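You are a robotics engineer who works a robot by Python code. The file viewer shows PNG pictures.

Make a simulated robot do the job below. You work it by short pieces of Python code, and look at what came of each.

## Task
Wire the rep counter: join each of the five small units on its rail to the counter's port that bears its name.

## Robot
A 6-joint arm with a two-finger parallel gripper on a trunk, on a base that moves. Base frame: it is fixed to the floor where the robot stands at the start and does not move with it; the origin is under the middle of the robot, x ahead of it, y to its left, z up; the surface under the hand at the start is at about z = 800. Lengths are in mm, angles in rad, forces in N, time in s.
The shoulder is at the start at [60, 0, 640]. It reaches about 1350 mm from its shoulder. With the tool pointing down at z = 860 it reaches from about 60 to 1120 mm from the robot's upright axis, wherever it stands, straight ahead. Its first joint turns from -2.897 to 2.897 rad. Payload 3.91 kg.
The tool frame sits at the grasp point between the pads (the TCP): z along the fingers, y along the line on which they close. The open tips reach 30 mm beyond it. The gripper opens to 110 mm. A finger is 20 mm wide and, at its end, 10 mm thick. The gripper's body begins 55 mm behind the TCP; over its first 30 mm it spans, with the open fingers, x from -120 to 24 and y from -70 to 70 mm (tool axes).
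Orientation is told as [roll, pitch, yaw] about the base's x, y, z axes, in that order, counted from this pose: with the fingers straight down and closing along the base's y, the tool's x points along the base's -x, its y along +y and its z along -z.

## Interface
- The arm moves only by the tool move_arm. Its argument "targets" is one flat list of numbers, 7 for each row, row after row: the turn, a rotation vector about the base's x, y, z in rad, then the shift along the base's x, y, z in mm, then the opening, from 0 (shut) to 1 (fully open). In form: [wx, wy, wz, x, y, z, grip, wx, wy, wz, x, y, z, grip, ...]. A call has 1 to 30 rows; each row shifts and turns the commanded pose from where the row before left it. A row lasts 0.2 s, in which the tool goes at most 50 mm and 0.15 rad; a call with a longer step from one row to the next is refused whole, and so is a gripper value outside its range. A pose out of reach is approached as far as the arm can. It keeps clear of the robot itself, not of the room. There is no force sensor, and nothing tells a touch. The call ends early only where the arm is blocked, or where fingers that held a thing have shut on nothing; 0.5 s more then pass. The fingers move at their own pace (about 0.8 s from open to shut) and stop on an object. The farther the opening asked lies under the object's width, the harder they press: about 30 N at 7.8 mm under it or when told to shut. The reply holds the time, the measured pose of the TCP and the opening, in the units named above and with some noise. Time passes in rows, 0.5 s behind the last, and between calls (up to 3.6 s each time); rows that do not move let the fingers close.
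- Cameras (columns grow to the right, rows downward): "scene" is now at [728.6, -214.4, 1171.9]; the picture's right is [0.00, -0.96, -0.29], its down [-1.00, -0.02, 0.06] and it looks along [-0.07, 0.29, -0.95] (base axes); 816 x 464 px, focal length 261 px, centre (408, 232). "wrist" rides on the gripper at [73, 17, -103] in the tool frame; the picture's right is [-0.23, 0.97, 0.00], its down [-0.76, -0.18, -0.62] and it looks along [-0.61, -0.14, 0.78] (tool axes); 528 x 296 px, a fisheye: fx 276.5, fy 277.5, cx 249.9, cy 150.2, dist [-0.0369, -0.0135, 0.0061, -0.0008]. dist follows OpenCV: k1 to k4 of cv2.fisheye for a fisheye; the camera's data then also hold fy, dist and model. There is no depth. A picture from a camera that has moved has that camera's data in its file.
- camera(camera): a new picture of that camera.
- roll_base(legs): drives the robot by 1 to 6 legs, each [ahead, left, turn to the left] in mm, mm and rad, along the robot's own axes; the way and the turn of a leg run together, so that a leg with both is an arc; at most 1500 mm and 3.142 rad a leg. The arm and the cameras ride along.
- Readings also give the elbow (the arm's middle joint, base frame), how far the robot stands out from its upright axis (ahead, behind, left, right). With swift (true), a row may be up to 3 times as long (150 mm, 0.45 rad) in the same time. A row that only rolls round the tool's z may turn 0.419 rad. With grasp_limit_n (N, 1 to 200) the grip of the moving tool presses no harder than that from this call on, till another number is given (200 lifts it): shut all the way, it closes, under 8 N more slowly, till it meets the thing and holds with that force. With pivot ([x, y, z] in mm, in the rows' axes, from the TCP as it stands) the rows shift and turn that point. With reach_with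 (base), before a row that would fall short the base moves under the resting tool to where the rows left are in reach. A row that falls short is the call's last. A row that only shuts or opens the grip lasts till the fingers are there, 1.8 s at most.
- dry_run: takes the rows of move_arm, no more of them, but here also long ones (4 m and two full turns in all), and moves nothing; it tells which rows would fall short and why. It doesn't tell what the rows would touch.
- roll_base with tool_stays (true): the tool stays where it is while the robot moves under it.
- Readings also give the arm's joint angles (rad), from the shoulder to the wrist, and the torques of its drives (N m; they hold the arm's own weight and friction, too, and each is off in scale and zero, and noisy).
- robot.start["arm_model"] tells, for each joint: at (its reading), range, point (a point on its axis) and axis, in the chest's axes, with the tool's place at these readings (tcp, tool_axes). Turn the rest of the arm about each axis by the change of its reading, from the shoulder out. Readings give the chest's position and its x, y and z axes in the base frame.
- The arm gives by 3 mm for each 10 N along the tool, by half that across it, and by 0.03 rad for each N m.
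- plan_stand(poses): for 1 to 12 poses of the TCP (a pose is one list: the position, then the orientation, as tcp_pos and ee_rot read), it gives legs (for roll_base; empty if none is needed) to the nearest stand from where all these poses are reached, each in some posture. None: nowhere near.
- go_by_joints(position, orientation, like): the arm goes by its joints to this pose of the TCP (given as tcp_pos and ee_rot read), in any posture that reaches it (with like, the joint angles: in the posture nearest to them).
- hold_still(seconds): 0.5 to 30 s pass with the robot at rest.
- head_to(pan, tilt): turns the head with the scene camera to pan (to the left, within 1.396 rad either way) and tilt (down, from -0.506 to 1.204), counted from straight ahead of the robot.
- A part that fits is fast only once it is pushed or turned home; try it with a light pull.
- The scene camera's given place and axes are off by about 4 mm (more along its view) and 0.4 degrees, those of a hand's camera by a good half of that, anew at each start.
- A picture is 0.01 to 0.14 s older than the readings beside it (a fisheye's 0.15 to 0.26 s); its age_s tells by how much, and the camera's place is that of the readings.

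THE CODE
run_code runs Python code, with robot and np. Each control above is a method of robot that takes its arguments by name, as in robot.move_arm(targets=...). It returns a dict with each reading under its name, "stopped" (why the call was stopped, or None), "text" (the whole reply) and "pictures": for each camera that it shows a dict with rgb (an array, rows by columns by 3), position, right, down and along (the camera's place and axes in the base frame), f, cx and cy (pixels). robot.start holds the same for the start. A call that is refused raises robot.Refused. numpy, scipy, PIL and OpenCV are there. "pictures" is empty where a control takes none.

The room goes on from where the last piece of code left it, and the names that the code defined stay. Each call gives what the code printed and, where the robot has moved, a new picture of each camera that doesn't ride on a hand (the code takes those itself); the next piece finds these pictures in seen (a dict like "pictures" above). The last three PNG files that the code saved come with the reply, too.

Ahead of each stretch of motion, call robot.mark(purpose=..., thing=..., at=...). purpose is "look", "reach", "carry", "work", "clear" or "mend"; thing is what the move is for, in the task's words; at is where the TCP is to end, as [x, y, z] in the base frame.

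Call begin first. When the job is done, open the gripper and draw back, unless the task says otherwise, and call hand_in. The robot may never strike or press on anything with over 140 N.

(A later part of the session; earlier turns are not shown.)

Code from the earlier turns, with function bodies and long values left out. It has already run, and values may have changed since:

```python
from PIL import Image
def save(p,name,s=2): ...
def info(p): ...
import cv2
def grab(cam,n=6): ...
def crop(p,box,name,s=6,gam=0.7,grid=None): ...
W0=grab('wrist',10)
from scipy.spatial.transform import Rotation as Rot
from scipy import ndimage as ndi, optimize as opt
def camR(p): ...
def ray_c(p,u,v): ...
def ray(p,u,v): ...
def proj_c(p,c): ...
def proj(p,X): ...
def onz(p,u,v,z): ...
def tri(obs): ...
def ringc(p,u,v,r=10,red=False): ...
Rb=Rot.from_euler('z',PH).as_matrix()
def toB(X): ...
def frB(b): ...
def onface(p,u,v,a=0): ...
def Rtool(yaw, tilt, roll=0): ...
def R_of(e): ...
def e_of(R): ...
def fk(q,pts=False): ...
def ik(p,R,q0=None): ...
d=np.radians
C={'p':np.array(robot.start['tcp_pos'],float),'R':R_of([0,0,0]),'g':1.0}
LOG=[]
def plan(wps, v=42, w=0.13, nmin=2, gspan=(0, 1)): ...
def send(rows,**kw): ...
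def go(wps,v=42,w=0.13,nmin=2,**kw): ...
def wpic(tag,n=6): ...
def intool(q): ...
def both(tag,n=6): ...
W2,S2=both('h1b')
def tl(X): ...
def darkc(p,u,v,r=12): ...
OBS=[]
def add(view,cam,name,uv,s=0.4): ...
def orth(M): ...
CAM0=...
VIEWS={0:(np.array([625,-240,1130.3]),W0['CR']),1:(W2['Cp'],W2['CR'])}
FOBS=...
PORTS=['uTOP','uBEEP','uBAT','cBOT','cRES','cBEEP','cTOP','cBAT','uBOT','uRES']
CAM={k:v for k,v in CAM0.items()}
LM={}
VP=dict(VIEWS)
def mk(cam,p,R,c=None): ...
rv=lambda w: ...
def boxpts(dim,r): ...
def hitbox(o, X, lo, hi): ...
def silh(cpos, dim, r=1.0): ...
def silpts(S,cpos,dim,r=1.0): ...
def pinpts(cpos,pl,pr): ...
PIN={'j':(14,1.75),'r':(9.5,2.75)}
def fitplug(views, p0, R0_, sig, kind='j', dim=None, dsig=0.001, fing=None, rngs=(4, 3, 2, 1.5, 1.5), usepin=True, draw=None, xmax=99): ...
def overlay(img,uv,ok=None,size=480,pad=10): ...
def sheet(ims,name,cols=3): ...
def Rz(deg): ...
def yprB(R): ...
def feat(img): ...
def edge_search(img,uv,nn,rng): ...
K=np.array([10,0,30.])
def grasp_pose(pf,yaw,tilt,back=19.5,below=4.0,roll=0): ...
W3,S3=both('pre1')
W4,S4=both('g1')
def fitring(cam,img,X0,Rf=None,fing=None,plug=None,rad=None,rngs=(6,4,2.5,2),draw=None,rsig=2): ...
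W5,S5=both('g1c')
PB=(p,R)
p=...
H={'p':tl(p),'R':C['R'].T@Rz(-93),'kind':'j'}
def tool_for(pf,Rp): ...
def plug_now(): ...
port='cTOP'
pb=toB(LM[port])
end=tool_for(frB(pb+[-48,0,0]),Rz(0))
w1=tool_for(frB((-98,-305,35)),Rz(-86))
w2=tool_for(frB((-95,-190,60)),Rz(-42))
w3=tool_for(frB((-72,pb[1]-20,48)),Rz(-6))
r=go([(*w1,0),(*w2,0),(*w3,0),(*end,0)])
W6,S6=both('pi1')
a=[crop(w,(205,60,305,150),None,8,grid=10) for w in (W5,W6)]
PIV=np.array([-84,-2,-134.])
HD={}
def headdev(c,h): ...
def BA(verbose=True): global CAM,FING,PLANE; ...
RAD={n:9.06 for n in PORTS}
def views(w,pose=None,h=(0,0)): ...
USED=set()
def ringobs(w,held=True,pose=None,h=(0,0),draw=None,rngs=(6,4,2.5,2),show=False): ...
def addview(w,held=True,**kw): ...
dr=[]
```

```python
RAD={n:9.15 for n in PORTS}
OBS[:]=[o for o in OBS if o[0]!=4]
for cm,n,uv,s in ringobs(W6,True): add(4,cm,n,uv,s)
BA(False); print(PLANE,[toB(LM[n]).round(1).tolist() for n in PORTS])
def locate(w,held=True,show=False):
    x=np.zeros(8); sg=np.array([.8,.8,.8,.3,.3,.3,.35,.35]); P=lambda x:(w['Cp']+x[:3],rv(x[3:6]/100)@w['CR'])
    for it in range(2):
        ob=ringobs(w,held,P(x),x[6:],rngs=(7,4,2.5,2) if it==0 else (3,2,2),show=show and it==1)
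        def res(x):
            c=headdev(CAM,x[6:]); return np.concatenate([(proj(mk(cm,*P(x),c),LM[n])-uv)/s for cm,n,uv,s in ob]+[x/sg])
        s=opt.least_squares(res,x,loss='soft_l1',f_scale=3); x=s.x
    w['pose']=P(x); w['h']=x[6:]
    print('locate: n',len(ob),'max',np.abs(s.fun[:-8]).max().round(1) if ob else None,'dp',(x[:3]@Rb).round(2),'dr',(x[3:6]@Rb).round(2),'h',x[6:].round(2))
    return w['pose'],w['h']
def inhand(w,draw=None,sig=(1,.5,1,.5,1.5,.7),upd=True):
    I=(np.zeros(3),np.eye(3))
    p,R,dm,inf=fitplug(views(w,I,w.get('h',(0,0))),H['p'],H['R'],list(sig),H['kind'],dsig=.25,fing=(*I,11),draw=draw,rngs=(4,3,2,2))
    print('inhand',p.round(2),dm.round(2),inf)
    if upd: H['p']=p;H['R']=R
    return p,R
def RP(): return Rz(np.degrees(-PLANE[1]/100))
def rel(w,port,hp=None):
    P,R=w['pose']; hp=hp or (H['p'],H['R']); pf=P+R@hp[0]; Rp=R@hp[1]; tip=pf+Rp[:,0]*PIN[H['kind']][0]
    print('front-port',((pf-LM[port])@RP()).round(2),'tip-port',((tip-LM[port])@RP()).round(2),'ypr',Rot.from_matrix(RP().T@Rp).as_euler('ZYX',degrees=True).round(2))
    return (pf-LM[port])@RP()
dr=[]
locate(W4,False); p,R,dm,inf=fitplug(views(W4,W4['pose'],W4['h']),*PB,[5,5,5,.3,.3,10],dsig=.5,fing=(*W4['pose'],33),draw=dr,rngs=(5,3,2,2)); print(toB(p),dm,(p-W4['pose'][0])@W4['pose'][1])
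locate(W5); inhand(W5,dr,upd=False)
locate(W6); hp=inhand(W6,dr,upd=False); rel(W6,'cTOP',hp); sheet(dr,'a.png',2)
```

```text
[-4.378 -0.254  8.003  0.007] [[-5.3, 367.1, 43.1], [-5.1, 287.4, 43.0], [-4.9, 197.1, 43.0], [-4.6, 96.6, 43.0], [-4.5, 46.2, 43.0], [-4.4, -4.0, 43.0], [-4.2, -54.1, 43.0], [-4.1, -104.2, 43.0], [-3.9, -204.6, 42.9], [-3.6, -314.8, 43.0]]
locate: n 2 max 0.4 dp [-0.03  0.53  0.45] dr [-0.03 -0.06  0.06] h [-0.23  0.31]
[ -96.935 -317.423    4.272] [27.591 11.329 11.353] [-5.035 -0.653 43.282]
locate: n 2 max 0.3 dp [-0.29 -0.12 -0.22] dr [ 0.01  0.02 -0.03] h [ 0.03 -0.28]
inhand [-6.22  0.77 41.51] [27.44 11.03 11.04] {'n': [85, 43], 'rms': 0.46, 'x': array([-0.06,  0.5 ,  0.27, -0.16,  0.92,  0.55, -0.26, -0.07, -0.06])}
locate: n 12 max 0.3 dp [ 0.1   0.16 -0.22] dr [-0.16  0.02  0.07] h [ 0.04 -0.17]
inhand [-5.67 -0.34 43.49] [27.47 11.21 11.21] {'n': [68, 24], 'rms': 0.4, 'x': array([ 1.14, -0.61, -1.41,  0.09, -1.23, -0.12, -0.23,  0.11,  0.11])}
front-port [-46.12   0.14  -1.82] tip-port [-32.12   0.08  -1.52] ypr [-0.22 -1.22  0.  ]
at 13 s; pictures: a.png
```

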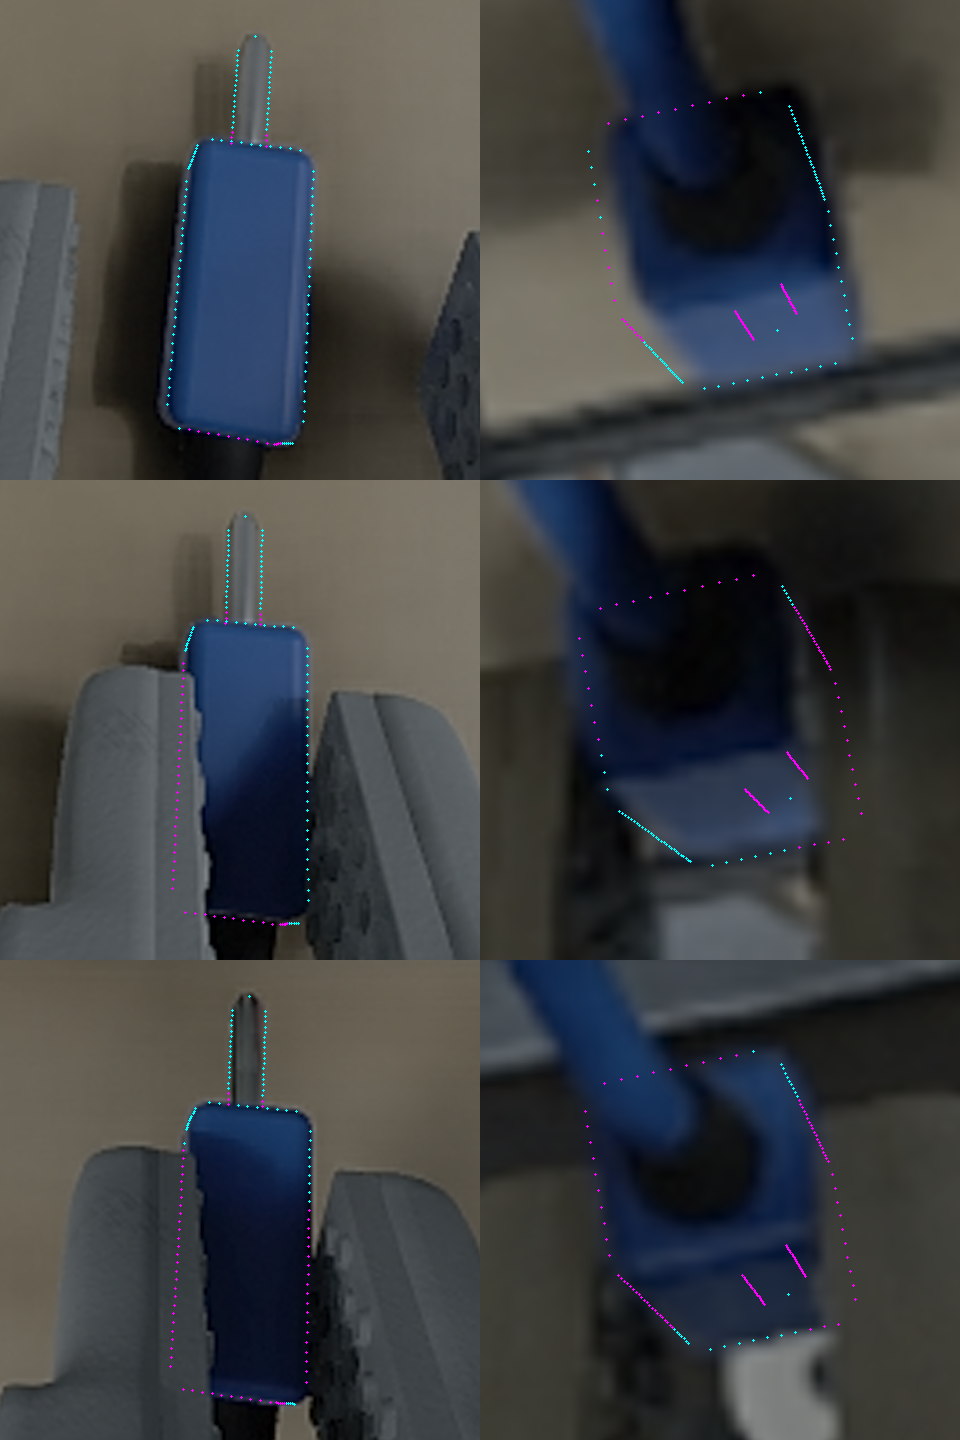

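```python
def shift(a,b,box):
    x0,y0,x1,y1=box
    def f(im):
        g=np.log(im.mean(2)+8); g=np.hypot(ndi.gaussian_filter(g,1,order=(0,1)),ndi.gaussian_filter(g,1,order=(1,0))); return cv2.resize(np.sqrt(g).astype(np.float32),None,fx=5,fy=5,interpolation=cv2.INTER_CUBIC)
    A=f(a[y0-6:y1+6,x0-6:x1+6])[30:-30,30:-30]; B=f(b[y0-6:y1+6,x0-6:x1+6]); m=cv2.matchTemplate(B,A,cv2.TM_CCOEFF_NORMED); j,i=np.unravel_index(m.argmax(),m.shape); return (i-30)/5,(j-30)/5,round(float(m.max()),2)
for w in (W0,W3,W4,W5,W6): print(w['tag'],[np.array(shift(W2['f32'],w['f32'],b)) for b in ((328,188,354,211),(126,216,148,238),(411,171,433,191))])
print('wrist fingers',[np.array(shift(W5['f32'],W6['f32'],b)) for b in ((195,85,228,135),(265,75,305,135))])
print('head fingers',[np.array(shift(S5['f32'],S6['f32'],b)) for b in ((410,255,468,345),(507,262,600,365),(390,380,425,455),(600,380,650,455))],[np.array(shift(S3['f32'],S4['f32'],b)) for b in ((365,255,445,345),(530,268,590,330))])
def enh(w,box,s):
    x0,y0,x1,y1=box; q=dict(w); q['f32']=np.clip(w['f32']*2.2,0,255); return crop(q,box,None,s,grid=5)
Image.fromarray(np.hstack([enh(w,(226,70,268,120),14) for w in (W4,W5,W6)])).save('a.png')
```

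```text
start [array([0.2 , 0.  , 0.84]), array([0.2 , 0.  , 0.83]), array([0.  , 0.  , 0.71])]
pre1 [array([-0.2, -0.2,  0.9]), array([0. , 0. , 0.9]), array([-0.2 , -0.2 ,  0.91])]
g1 [array([-0.2 , -0.2 ,  0.92]), array([0.  , 0.  , 0.91]), array([-0.2 , -0.2 ,  0.91])]
g1c [array([-0.2 , -0.2 ,  0.91]), array([0. , 0. , 0.9]), array([-0.2 , -0.2 ,  0.91])]
pi1 [array([0.2 , 0.  , 0.94]), array([ 0.2 , -0.2 ,  0.88]), array([ 0.2 , -0.2 ,  0.89])]
wrist fingers [array([-0.8 ,  1.  ,  0.56]), array([ 0.6 , -0.2 ,  0.58])]
head fingers [array([ 3.2, -2.4,  0.5]), array([ 2.6 , -3.2 ,  0.66]), array([ 3.8 , -1.8 ,  0.75]), array([ 3.8 , -5.  ,  0.53])] [array([-0.2 ,  0.2 ,  0.76]), array([0.  , 0.  , 0.78])]
at 13 s; pictures: a.png
```

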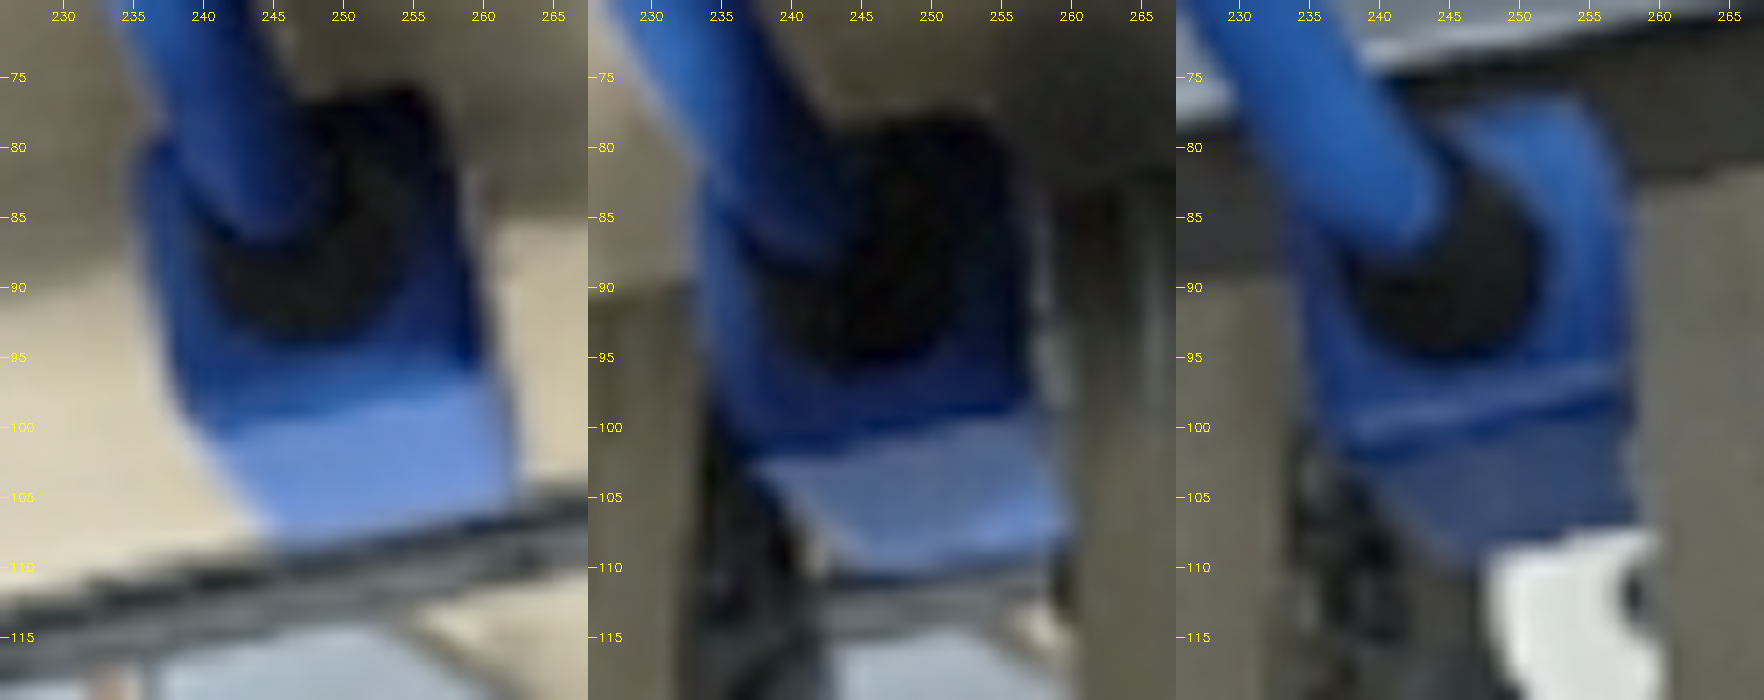

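```python
I=(np.zeros(3),np.eye(3))
for w,obs in ((W3,((438,263),(547,276))),(W5,((471,266),(510,271.5))),(W6,((473,264.3),(512,269.3)))):
    if 'h' not in w: locate(w,False)
    cam=views(w,I,w['h'])[0][0]; g=w['read']['grip_width']
    print(w['tag'],[ (proj(cam,[-(9.7+FING[0]),sy*(g/2+FING[2]),30+FING[1]])-o).round(1) for sy,o in zip((1,-1),obs)])
cw=mk('W',*I); Rp=H['R']
for back in (19,20):
  for below in (3,3.5,4,4.5,5):
    pf=K+Rp@np.array([back,0,below]); print(back,below,'circle',proj(cw,pf+Rp@[-27.7,0,0]).round(1),'bb',proj(cw,pf+Rp@[-27,3.5,-5.5]).round(1),proj(cw,pf+Rp@[-27,-3.5,-5.5]).round(1),'tf',proj(cw,pf+Rp@[-1,0,5.5]).round(1))
```

```text
locate: n 2 max 0.0 dp [ 0.25 -0.09  0.07] dr [-0.   -0.01  0.  ] h [ 0.08 -0.05]
pre1 [array([-0.4, -0. ]), array([-0.7, -1.5])]
g1c [array([1. , 0.3]), array([ 1.3, -1. ])]
pi1 [array([-1.6,  2. ]), array([-1.3,  1.2])]
19 3 circle [244.4  87.4] bb [249.6  75.9] [236.   78.8] tf [253.4 106.2]
19 3.5 circle [244.6  88.4] bb [249.8  76.9] [236.2  79.8] tf [253.5 107. ]
19 4 circle [244.8  89.4] bb [249.9  77.8] [236.3  80.7] tf [253.7 107.8]
19 4.5 circle [244.9  90.3] bb [250.1  78.7] [236.5  81.6] tf [253.8 108.7]
19 5 circle [245.1  91.3] bb [250.3  79.7] [236.6  82.6] tf [254.  109.5]
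20 3 circle [244.7  87.9] bb [249.9  76.4] [236.4  79.3] tf [253.6 106.4]
20 3.5 circle [244.9  88.8] bb [250.   77.4] [236.5  80.2] tf [253.7 107.3]
20 4 circle [245.1  89.8] bb [250.2  78.3] [236.7  81.2] tf [253.9 108.1]
20 4.5 circle [245.3  90.7] bb [250.4  79.2] [236.9  82.1] tf [254.  108.9]
20 5 circle [245.4  91.7] bb [250.6  80.2] [237.  83.] tf [254.2 109.7]
at 13 s; pictures: none, as the robot has not moved
```

```python
DIM=np.array([27.8,11.3,11.4])
def scan(cam,img,X,dirn,rng=2.0):
    ts=np.arange(-rng-.6,rng+.61,0.05); Q=proj(cam,X[:,None,:]+ts[None,:,None]*dirn)
    pr=feat(np.stack([ndi.map_coordinates(img[...,c],[Q[...,1],Q[...,0]],order=1,mode='nearest') for c in range(3)],-1).mean(0))
    pr=np.stack([ndi.map_coordinates(img[...,c],[Q[...,1],Q[...,0]],order=1,mode='nearest') for c in range(3)],-1)
    g=np.linalg.norm(ndi.gaussian_filter1d(pr,6,axis=1,order=1,mode='nearest'),axis=-1); g=(g/(g.max(1,keepdims=True)+.15)).mean(0)
    g[:12]=0;g[-12:]=0; k=g.argmax(); return round(float(ts[k]),2),round(float(g[k]),2)
def height(w,draw=None,upd=True,rng=1.6):
    cam,img=views(w,I)[1]; p=H['p'].copy(); p[1]=0; R=H['R']; L,W_,Ht=DIM; up=R[:,2]
    c=(cam['position']-p)@R; e=np.arctan2(c[2],-c[0]); r=1.2; n=np.array([np.sin(e),0,np.cos(e)])
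    tf=np.array([[-r,y,Ht/2-r] for y in np.linspace(-3.8,1.2,9)])+r*n
    bb=np.array([[-L+r,y,-Ht/2+r] for y in np.linspace(2.2,4.2,5)])-r*n
    an=np.radians(np.linspace(45,135,11)); ci=np.c_[-L+0*an,3.25*np.cos(an),3.25*np.sin(an)]
    a=scan(cam,img,tf@R.T+p,up,rng); b=scan(cam,img,bb@R.T+p,up,rng); m=(a[0]+b[0])/2; c_=scan(cam,img,ci@R.T+p+up*m,up,.9); c_=(round(c_[0]+m,2),c_[1])
    dz=0.5*a[0]+0.25*b[0]+0.25*c_[0]
    print('height: front',a,'back',b,'relief',c_,'dz',round(dz,2))
    if upd: H['p']=H['p']+up*dz
    if draw is not None: draw.append(overlay(np.clip(img*1.8,0,255),proj(cam,np.r_[tf,bb,ci]@R.T+p+up*dz)))
    return dz
def inhand(w,draw=None,upd=True,xmax=99,rngs=(5,3,2,2)):
    p,R,dm,inf=fitplug(views(w,I,w.get('h',(0,0)))[:1],H['p'],H['R'],[1.5,1,1e-3,1e-3,1e-3,.2],H['kind'],dsig=.25,fing=(*I,11),draw=draw,rngs=rngs,xmax=xmax)
    p=p+(R[:,0]-H['R'][:,0])*7
    print('inhand',p.round(2),'back/side/below',((p-K)@H['R']).round(2),inf)
    if upd: H['p']=p
    return p,H['R']
H['p']=K+H['R']@np.array([20,0,4.0])
dr=[]; height(W5,dr,False); height(W6,dr); inhand(W6,dr); height(W6); e=rel(W6,'cTOP'); sheet(dr,'a.png')
```

```text
height: front (0.35, 0.9) back (-0.4, 0.85) relief (0.38, 0.78) dz 0.17
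height: front (-0.1, 0.94) back (-0.6, 0.9) relief (0.15, 0.86) dz -0.16
inhand [-5.7  -0.34 43.29] back/side/below [20.21 -0.34  3.84] {'n': [65], 'rms': 0.28, 'x': array([ 0.21, -0.34, -0.  , -0.  , -0.  ,  0.02, -0.38, -0.09, -0.05])}
height: front (0.05, 0.94) back (-0.5, 0.9) relief (0.28, 0.87) dz -0.03
front-port [-46.26   0.13  -1.7 ] tip-port [-32.26   0.11  -1.7 ] ypr [-0.1   0.01 -0.09]
at 13 s; pictures: a.png
```

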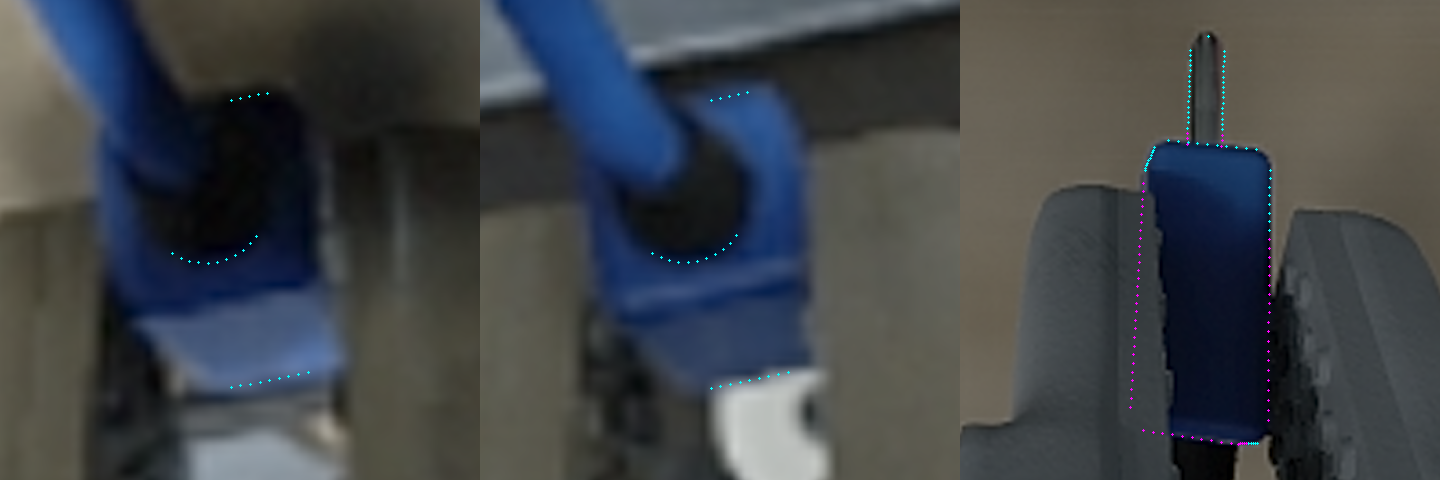

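```python
def approach(w,port,dist,v=20):
    P,R=w['pose']; pf=P+R@H['p']; Rp=R@H['R']
    dR=RP()@Rp.T; a=Rot.from_matrix(dR).as_rotvec()@RP(); a[0]=0
    dR=rv(RP()@a) if np.linalg.norm(a)>0.008 else np.eye(3)
    shift_=LM[port]+RP()@np.array([-dist,0,0])-pf
    Rn=dR@C['R']; pn=C['p']+C['R']@H['p']+shift_-Rn@H['p']
    return go([(pn,Rn,C['g'])],v=v)
def check(tag,port,doh=True,xmax=99):
    w,s=both(tag); dr=[]; locate(w)
    if doh: height(w,dr)
    inhand(w,dr,xmax=xmax); e=rel(w,port)
    cam,img=views(w,w['pose'],w['h'])[0]; an=np.linspace(0,6.28,24)
    dr.append(overlay(img,proj(cam,np.r_[LM[port]+np.c_[0*an,9.15*np.cos(an),9.15*np.sin(an)]@RP().T,LM[port]+np.outer(np.arange(0,-30,-2),RP()[:,0])])))
    sheet(dr,'a.png'); crop(w,(0,0,528,296),'b.png',2); return w,e
approach(W6,'cTOP',17)
W7,e=check('pi1b','cTOP')
```

```text
t 14.3 stopped None tcpB [-58.1 -53.7  68.1] err [0.4 0.3 2. ] rerr [-0.002 -0.002  0.002] grip 10.8 q [0.131, 0.082, 0.0, 2.0, 0.934, 0.312, -1.121]
locate: n 12 max 2.1 dp [-0.2   0.02 -0.34] dr [-0.19  0.03 -0.1 ] h [ 0.36 -0.45]
height: front (0.15, 0.96) back (-0.05, 0.88) relief (0.3, 0.88) dz 0.14
inhand [-6.17  0.12 43.7 ] back/side/below [20.83  0.12  3.94] {'n': [66], 'rms': 0.34, 'x': array([ 0.61,  0.47, -0.  , -0.  , -0.  , -0.02, -0.34, -0.06, -0.07])}
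front-port [-16.68   0.25   0.01] tip-port [-2.68  0.2   0.01] ypr [-0.2   0.02 -0.11]
at 14 s; pictures: scene, a.png, b.png
```

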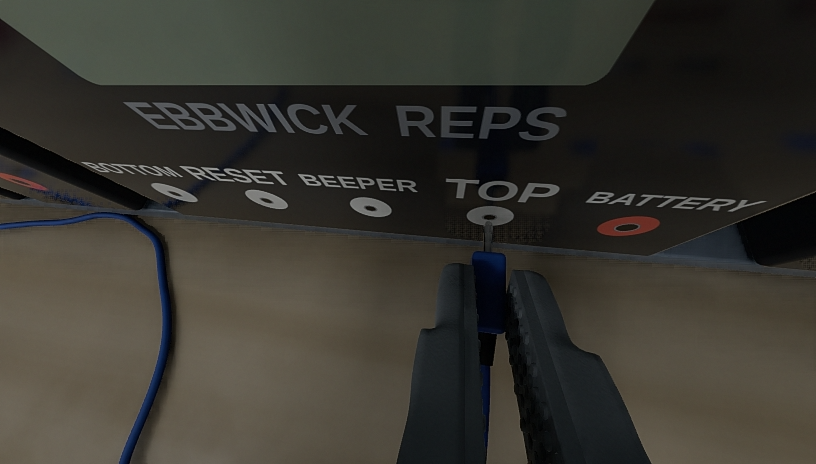

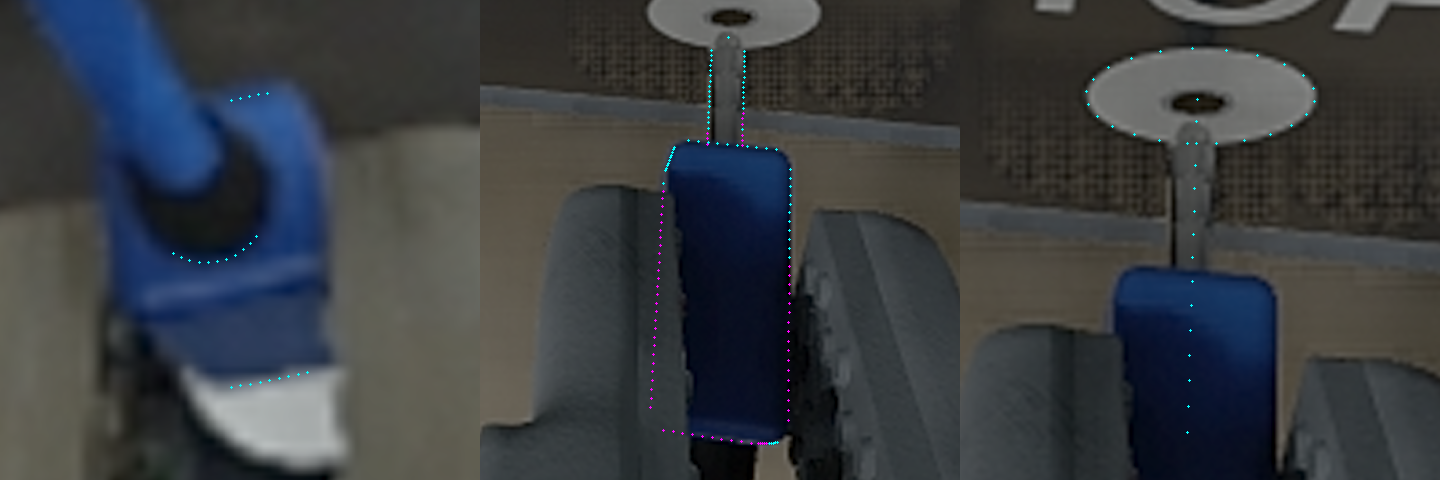

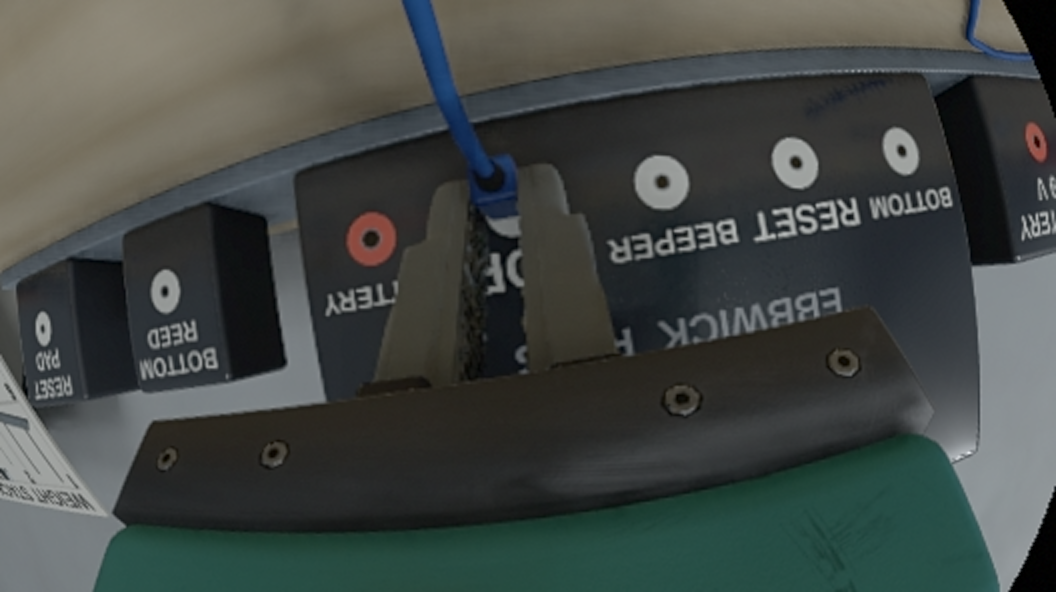

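```python
def push(vec,n): return send([np.r_[0,0,0,RP()@np.array(vec,float)/n,C['g']] for i in range(n)])
def rowsB(lst): return [np.r_[0,0,0,RP()@np.array(v,float),C['g']] for v in lst]
robot.mark(purpose='work',thing='blue plug into the counter port TOP',at=[float(x) for x in C['p']+RP()@[18,0,0]])
send(rowsB([(2,-.2,0),(3,0,0),(4,0,0),(4,0,0),(3.2,0,0),(2,0,0)]))
USED.add('cTOP')
W8,e=check('in1','cTOP',xmax=-.1)
print(W7['read']['joint torques'],W8['read']['joint torques'])
```

```text
t 16.0 stopped None tcpB [-45.1 -55.4  66.8] err [-4.7 -1.2  0.7] rerr [-0.003  0.004  0.001] grip 10.8 q [0.122, 0.106, 0.0, 1.97, 0.89, 0.312, -1.073]
locate: n 9 max 2.2 dp [-4.01  0.22 -0.48] dr [-0.23  0.1  -0.14] h [ 0.5  -0.31]
height: front (-0.05, 0.93) back (-0.6, 0.89) relief (0.08, 0.88) dz -0.15
inhand [-6.49 -0.18 44.34] back/side/below [21.52 -0.18  3.79] {'n': [28], 'rms': 0.28, 'x': array([ 0.7 , -0.31, -0.  ,  0.  ,  0.  , -0.01, -0.03, -0.02, -0.  ])}
front-port [-1.62 -0.08 -0.31] tip-port [12.38 -0.14 -0.32] ypr [-0.23  0.05 -0.13]
[-5.1, -31.94, 1.9, -21.41, 0.37, -0.31, -0.22] [-6.57, -30.33, 3.07, -23.39, 0.6, -0.78, -0.01]
at 16 s; pictures: scene, a.png, b.png
```

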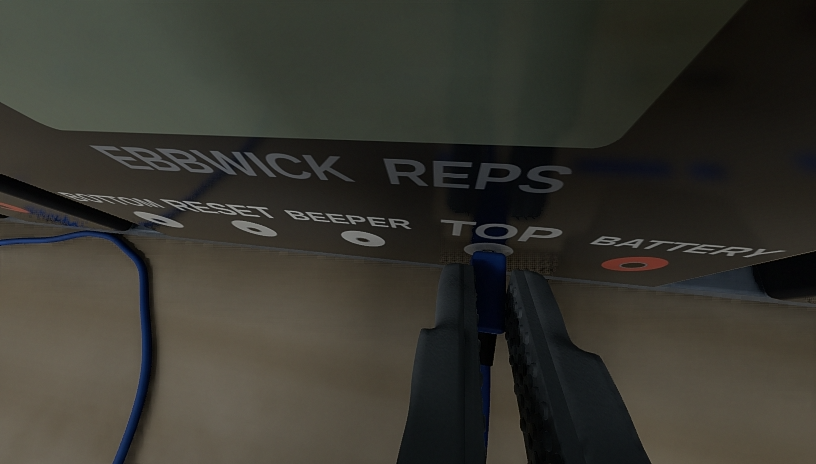

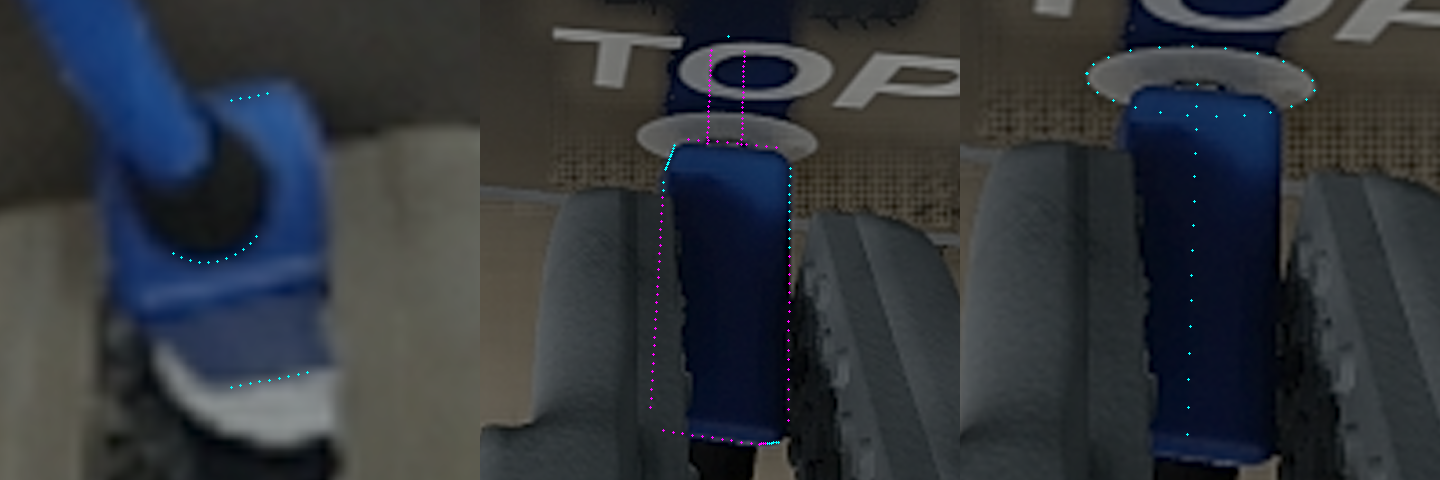

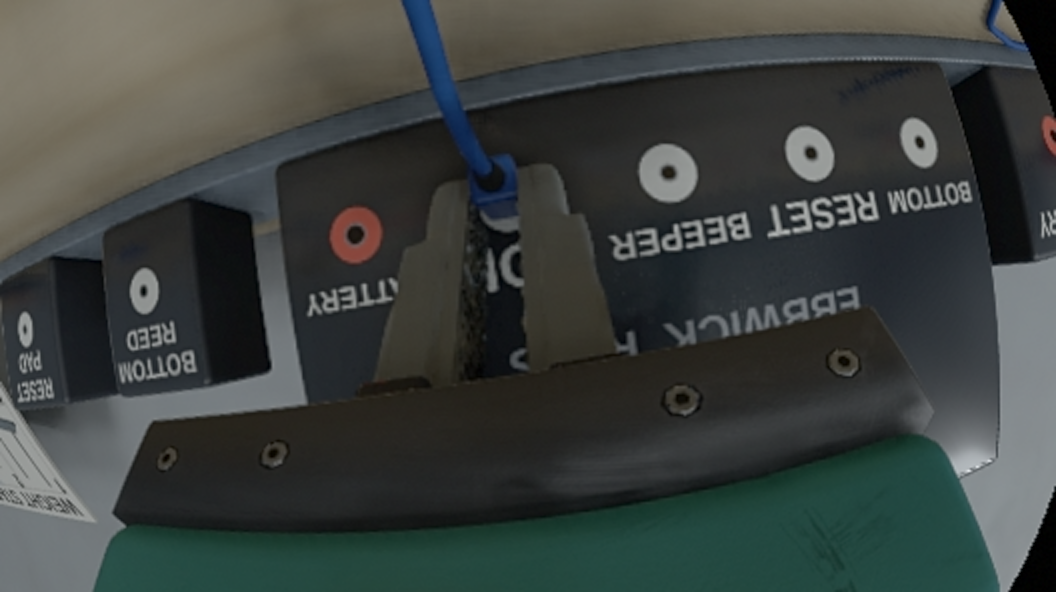

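```python
def locate(w,held=True,show=False,x0=None,sp=.8):
    x=np.zeros(8); sg=np.array([sp,sp,sp,.3*sp/.8,.3*sp/.8,.3*sp/.8,.35,.35]); P=lambda x:(w['Cp']+x[:3],rv(x[3:6]/100)@w['CR'])
    if x0 is not None: x[:3]=x0
    xp=x.copy()
    for it in range(2):
        ob=ringobs(w,held,P(x),x[6:],rngs=(7,4,2.5,2) if it==0 else (3,2,2),show=show and it==1)
        def res(x):
            c=headdev(CAM,x[6:]); return np.concatenate([(proj(mk(cm,*P(x),c),LM[n])-uv)/s for cm,n,uv,s in ob]+[(x-xp)/sg])
        s=opt.least_squares(res,x,loss='soft_l1',f_scale=3); x=s.x
    w['pose']=P(x); w['h']=x[6:]
    print('locate: n',[sum(o[0]==c for o in ob) for c in('SB','W')],'max',np.abs(s.fun[:-8]).max().round(1) if ob else None,'dp',(x[:3]@Rb).round(2),'dr',(x[3:6]@Rb).round(2),'h',x[6:].round(2))
    return w['pose'],w['h']
def rerr(w): return np.array(w['read']['tcp_pos'])-w['Cp']
def check2(tag,port,ref):
    w,s=both(tag); x0=RP()[:,0]*((rerr(w)-rerr(ref))@RP()[:,0]); locate(w,x0=x0,sp=2); e=rel(w,port)
    print('head shift: finger',shift(ref['S']['f32'],s['f32'],(507,262,600,365)),'plug back',shift(ref['S']['f32'],s['f32'],(481,320,502,375)),'torques',w['read']['joint torques'])
    Image.fromarray(np.hstack([enh(q,(440,200,545,375),4) for q in (ref['S'],s)]+[enh(q,(220,60,280,130),10)[:,90:510] for q in (ref,w)])).save(tag[:2]+'.png'); return w,e
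H['p']=K+H['R']@np.array([20.8,0,3.9])
send(rowsB([(1.5,0,0),(1.5,0,0)]))
W9,e=check2('in1b','cTOP',W7)
```

```text
t 16.5 stopped None tcpB [-42.3 -53.4  66.3] err [-5.   0.8  0.2] rerr [-0.004  0.003 -0.001] grip 10.8 q [0.12, 0.108, 0.0, 1.969, 0.883, 0.309, -1.063]
locate: n [3, 6] max 1.1 dp [-5.18  0.36 -0.44] dr [-0.29  0.02 -0.35] h [ 0.36 -0.3 ]
front-port [-0.49  0.16 -0.12] tip-port [13.51  0.07 -0.12] ypr [-0.35  0.01 -0.17]
head shift: finger (np.float64(0.0), np.float64(0.0), 0.88) plug back (np.float64(0.0), np.float64(0.0), 0.98) torques [-8.2, -30.62, 1.84, -23.79, 1.29, -0.36, -0.33]
at 17 s; pictures: scene, in.png
```

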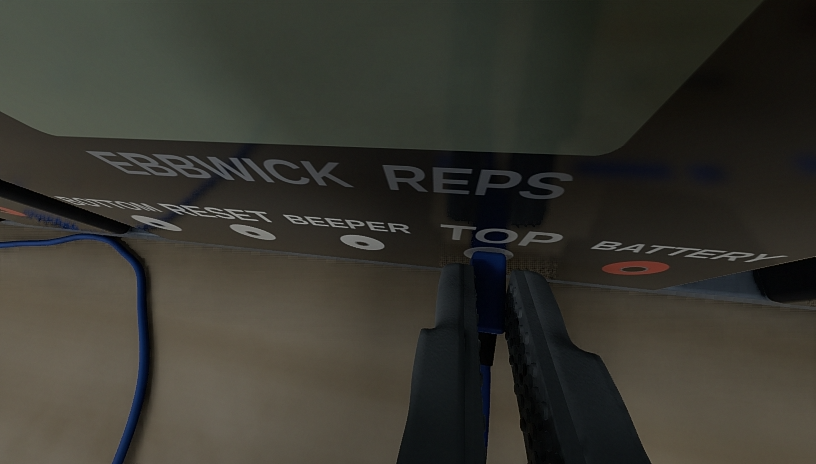

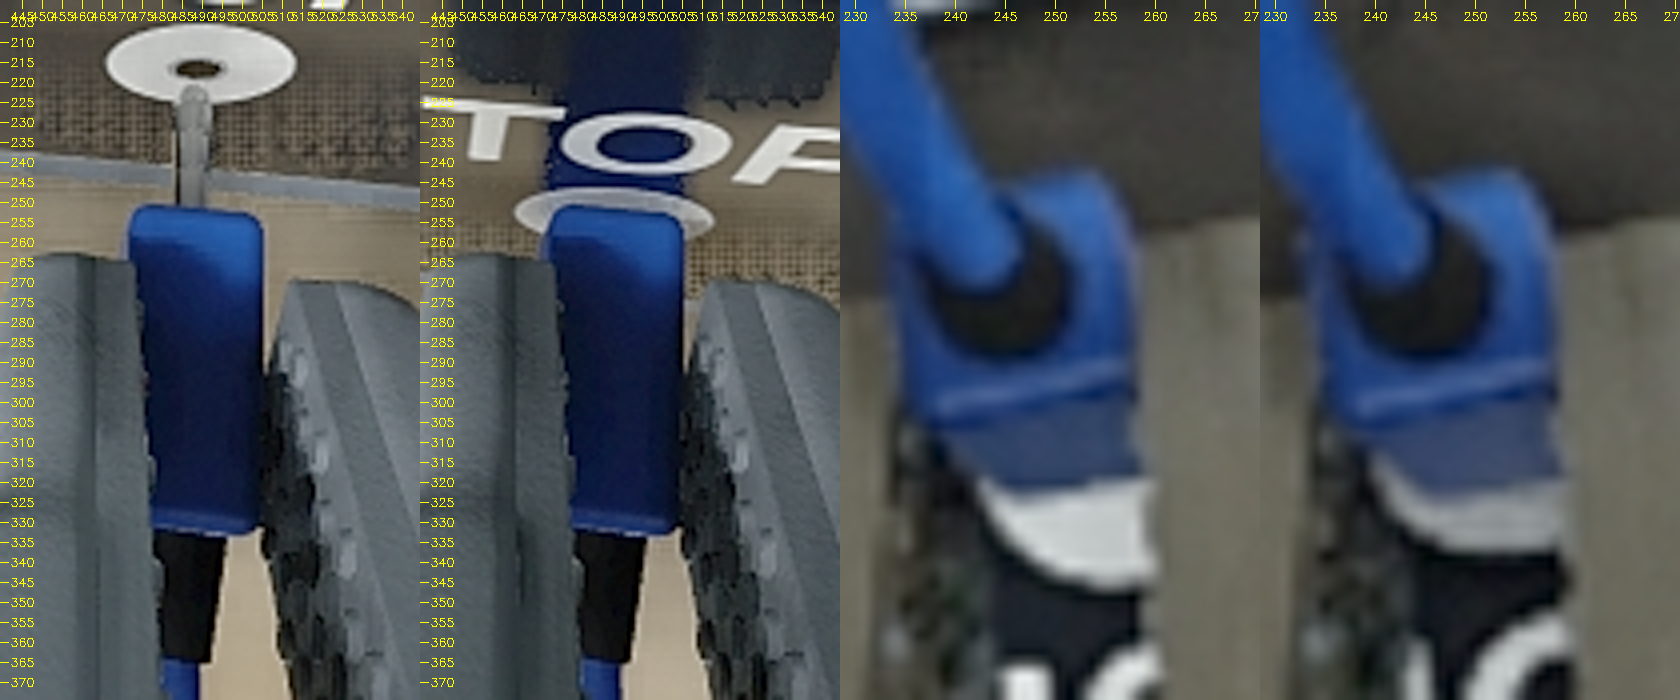

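```python
W9b,e=check2('in1b','cTOP',W7); print(LOG[-1][0]['text'])
send(rowsB([(1.25,0,0),(1.25,0,0)]))
W10,e=check2('in1c','cTOP',W7)
```

```text
locate: n [3, 6] max 1.1 dp [-5.18  0.36 -0.44] dr [-0.29  0.02 -0.35] h [ 0.36 -0.3 ]
front-port [-0.49  0.16 -0.12] tip-port [13.51  0.07 -0.12] ypr [-0.35  0.01 -0.17]
head shift: finger (np.float64(0.0), np.float64(0.0), 0.88) plug back (np.float64(0.0), np.float64(0.0), 0.98) torques [-8.2, -30.62, 1.84, -23.79, 1.29, -0.36, -0.33]
t: 16.5
tcp_pos: [825.4, -43.3, 866.3]
ee_rot: [-0.007, -0.887, 0.198]
grip_width: 10.8
joint angles: [0.12, 0.108, 0.0, 1.969, 0.883, 0.309, -1.063]
joint torques: [-8.2, -30.62, 1.84, -23.79, 1.29, -0.36, -0.33]
elbow: [170.7, -11.4, 1221.6]
joints allow a turn about the tool's z of: [4.014, -1.92]
robot x, y, heading: [-2.4, -3.0, 0.001]
stands out: [857.0, 305.0, 305.0, 305.0]
chest position: [62.0, -0.3, 639.6]
chest axes: [[1.0, -0.0001, -0.0027], [0.0001, 1.0, 0.0006], [0.0027, -0.0006, 1.0]]
head pan, tilt: [0.178, 0.515]
t 17.1 stopped None tcpB [-42.2 -53.5  66.6] err [-7.3  0.7  0.5] rerr [-0.003  0.009  0.002] grip 10.8 q [0.122, 0.11, 0.0, 1.963, 0.864, 0.318, -1.045]
locate: n [3, 6] max 1.5 dp [-7.18  0.18 -0.3 ] dr [-0.22 -0.   -0.13] h [ 0.12 -0.35]
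front-port [0.02 0.08 0.03] tip-port [14.02  0.03  0.03] ypr [-0.22 -0.   -0.12]
head shift: finger (np.float64(0.0), np.float64(0.0), 0.88) plug back (np.float64(0.0), np.float64(0.0), 0.98) torques [-8.23, -28.81, 2.37, -27.21, 1.18, -1.52, -0.27]
at 17 s; pictures: scene, in.png
```

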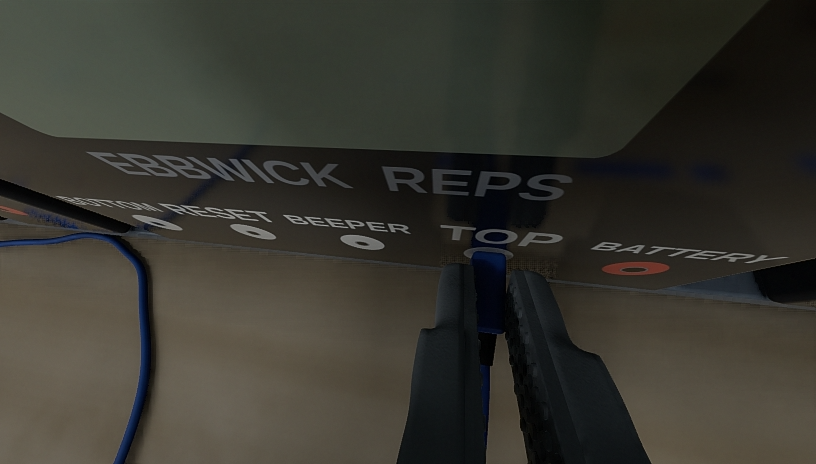

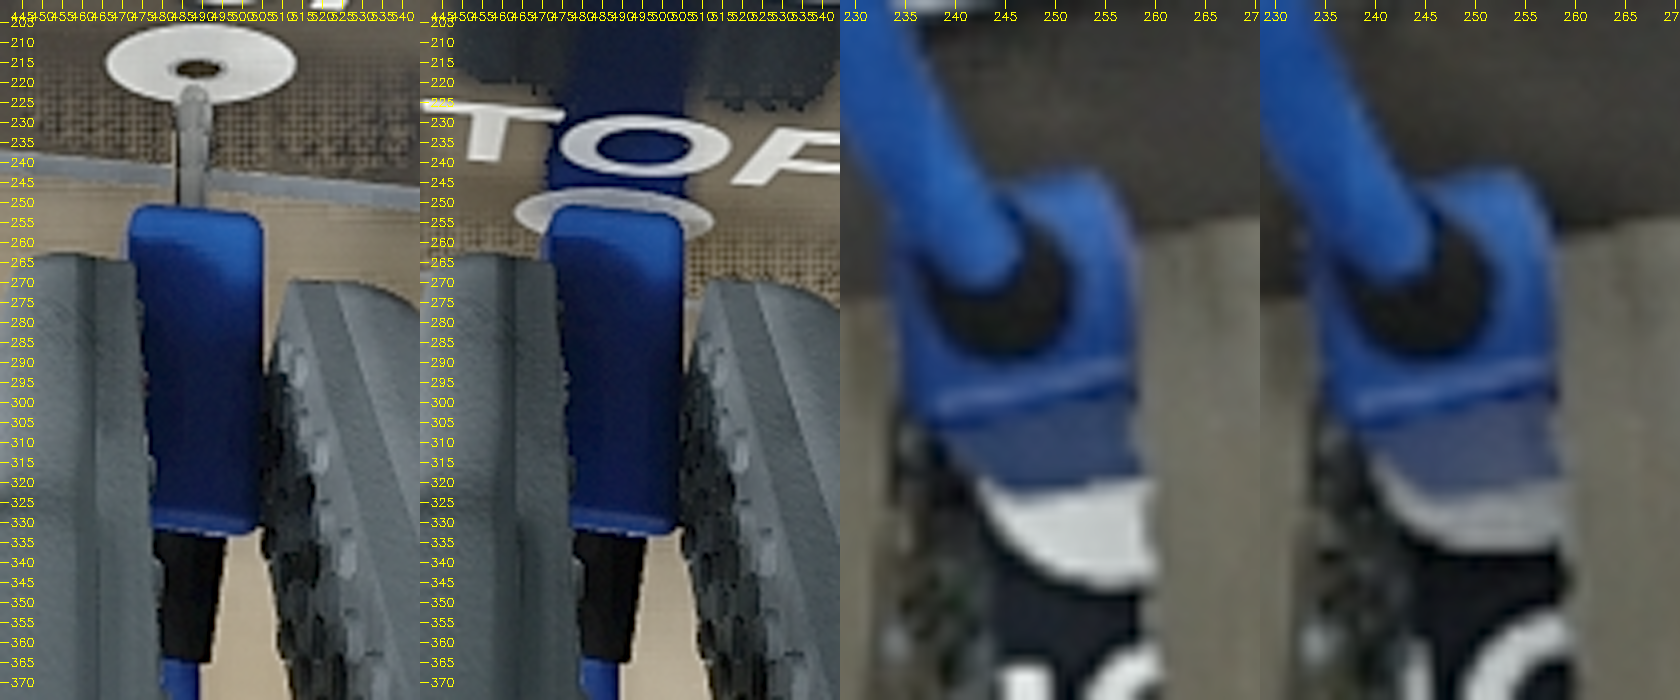

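```python
robot.mark(purpose='work',thing='light pull on the blue plug in TOP',at=[float(x) for x in C['p']+RP()@[-8.4,0,0]])
send(rowsB([(-4,0,0),(-3,0,0),(-1.4,0,0),(0,0,0)]))
W11,e=check2('pull1','cTOP',W7)
print(shift(W10['S']['f32'],W11['S']['f32'],(330,225,395,255)))
```

```text
t 18.2 stopped None tcpB [-42.6 -53.4  66. ] err [ 0.7  0.7 -0.1] rerr [-0.003 -0.003 -0.001] grip 10.8 q [0.122, 0.105, 0.0, 1.974, 0.915, 0.307, -1.096]
locate: n [3, 6] max 1.5 dp [ 1.16  0.28 -0.35] dr [-0.28 -0.01 -0.23] h [ 0.11 -0.34]
front-port [-0.04  0.11 -0.03] tip-port [13.96  0.05 -0.02] ypr [-0.28 -0.01 -0.16]
head shift: finger (np.float64(0.0), np.float64(0.0), 0.88) plug back (np.float64(0.0), np.float64(0.0), 0.99) torques [-5.07, -34.85, 1.23, -19.5, 0.25, 0.34, -0.24]
(np.float64(0.0), np.float64(-0.4), 0.96)
at 18 s; pictures: scene, pu.png
```

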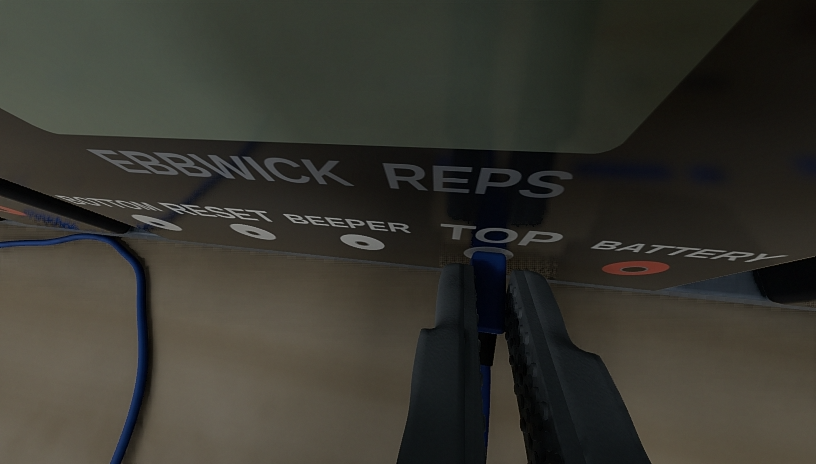

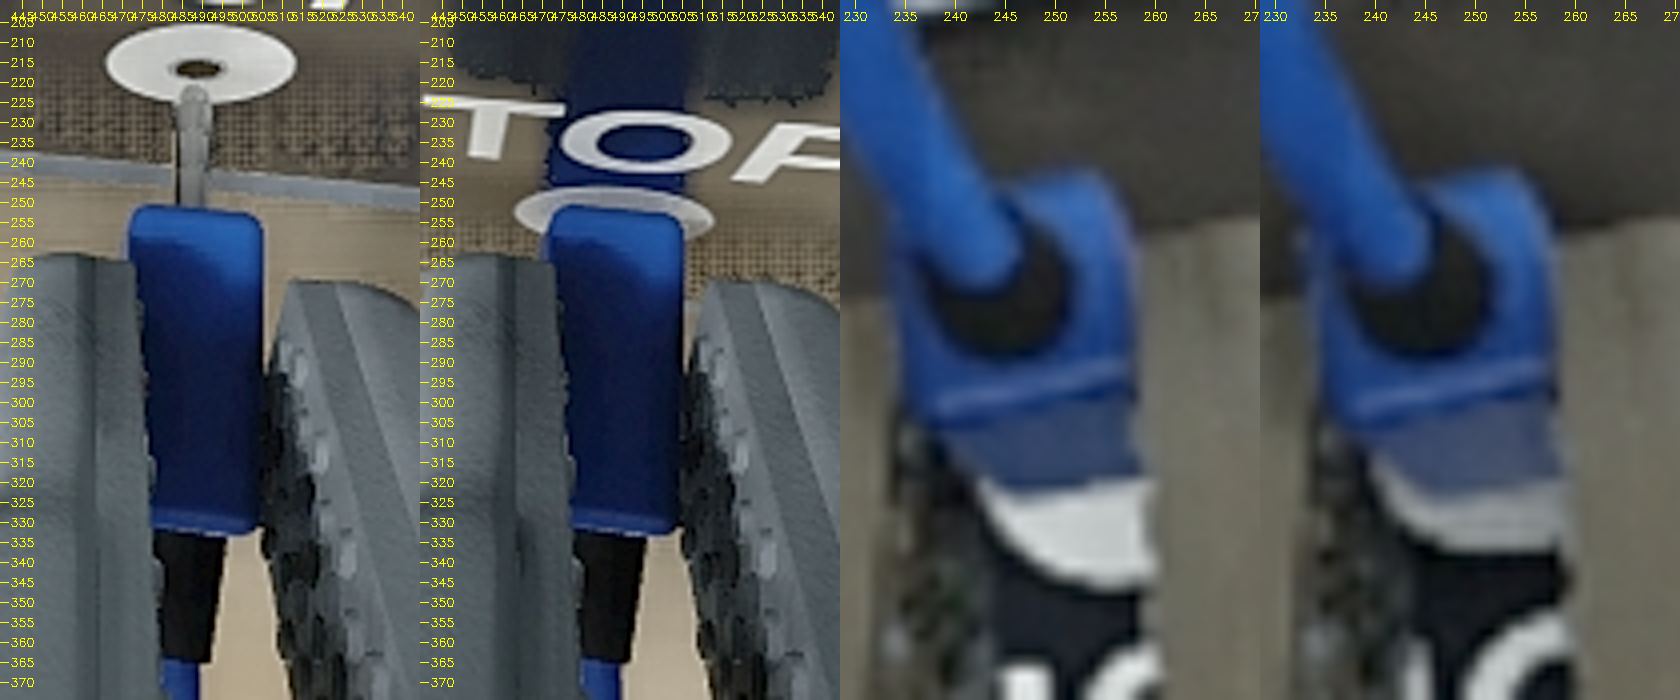

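```python
GO=0.30
def release(what):
    robot.mark(purpose='clear',thing=what,at=[float(x) for x in C['p']+Rb@[-25,0,32]])
    send([[0,0,0,0,0,0,GO]])
    return (C['p']+Rb@np.array([-25,0,32.]),C['R'],GO)
w0=release('blue plug in the counter port TOP')
W12,S12=both('rel1')
robot.mark(purpose='reach',thing='left plug of the blue lead',at=[float(x) for x in frB((-35,320,30))])
r=go([w0,(frB((-105,110,135)),Rtool(d(40),d(36)),GO),(frB((-75,290,125)),Rtool(d(80),d(20)),GO)])
W13,S13=both('h2')
crop(S12,(380,180,620,400),'c.png',3)
crop(W13,(0,0,528,296),'a.png',3,grid=50); crop(S13,(0,0,816,464),'b.png',2,grid=50)
```

```text
t 18.7 stopped None tcpB [-44.6 -54.2  69.2] err [-1.3 -0.1  3.1] rerr [-0.003 -0.003 -0.001] grip 32.8 q [0.122, 0.103, 0.0, 1.974, 0.911, 0.309, -1.091]
t 22.9 stopped None tcpB [-76.9 289.3 126.8] err [-1.9 -0.7  1.8] rerr [-0.001  0.     0.   ] grip 32.8 q [-0.314, 0.187, 0.0, 1.635, 0.354, 1.232, -1.382]
at 23 s; pictures: scene, c.png, a.png, b.png
```

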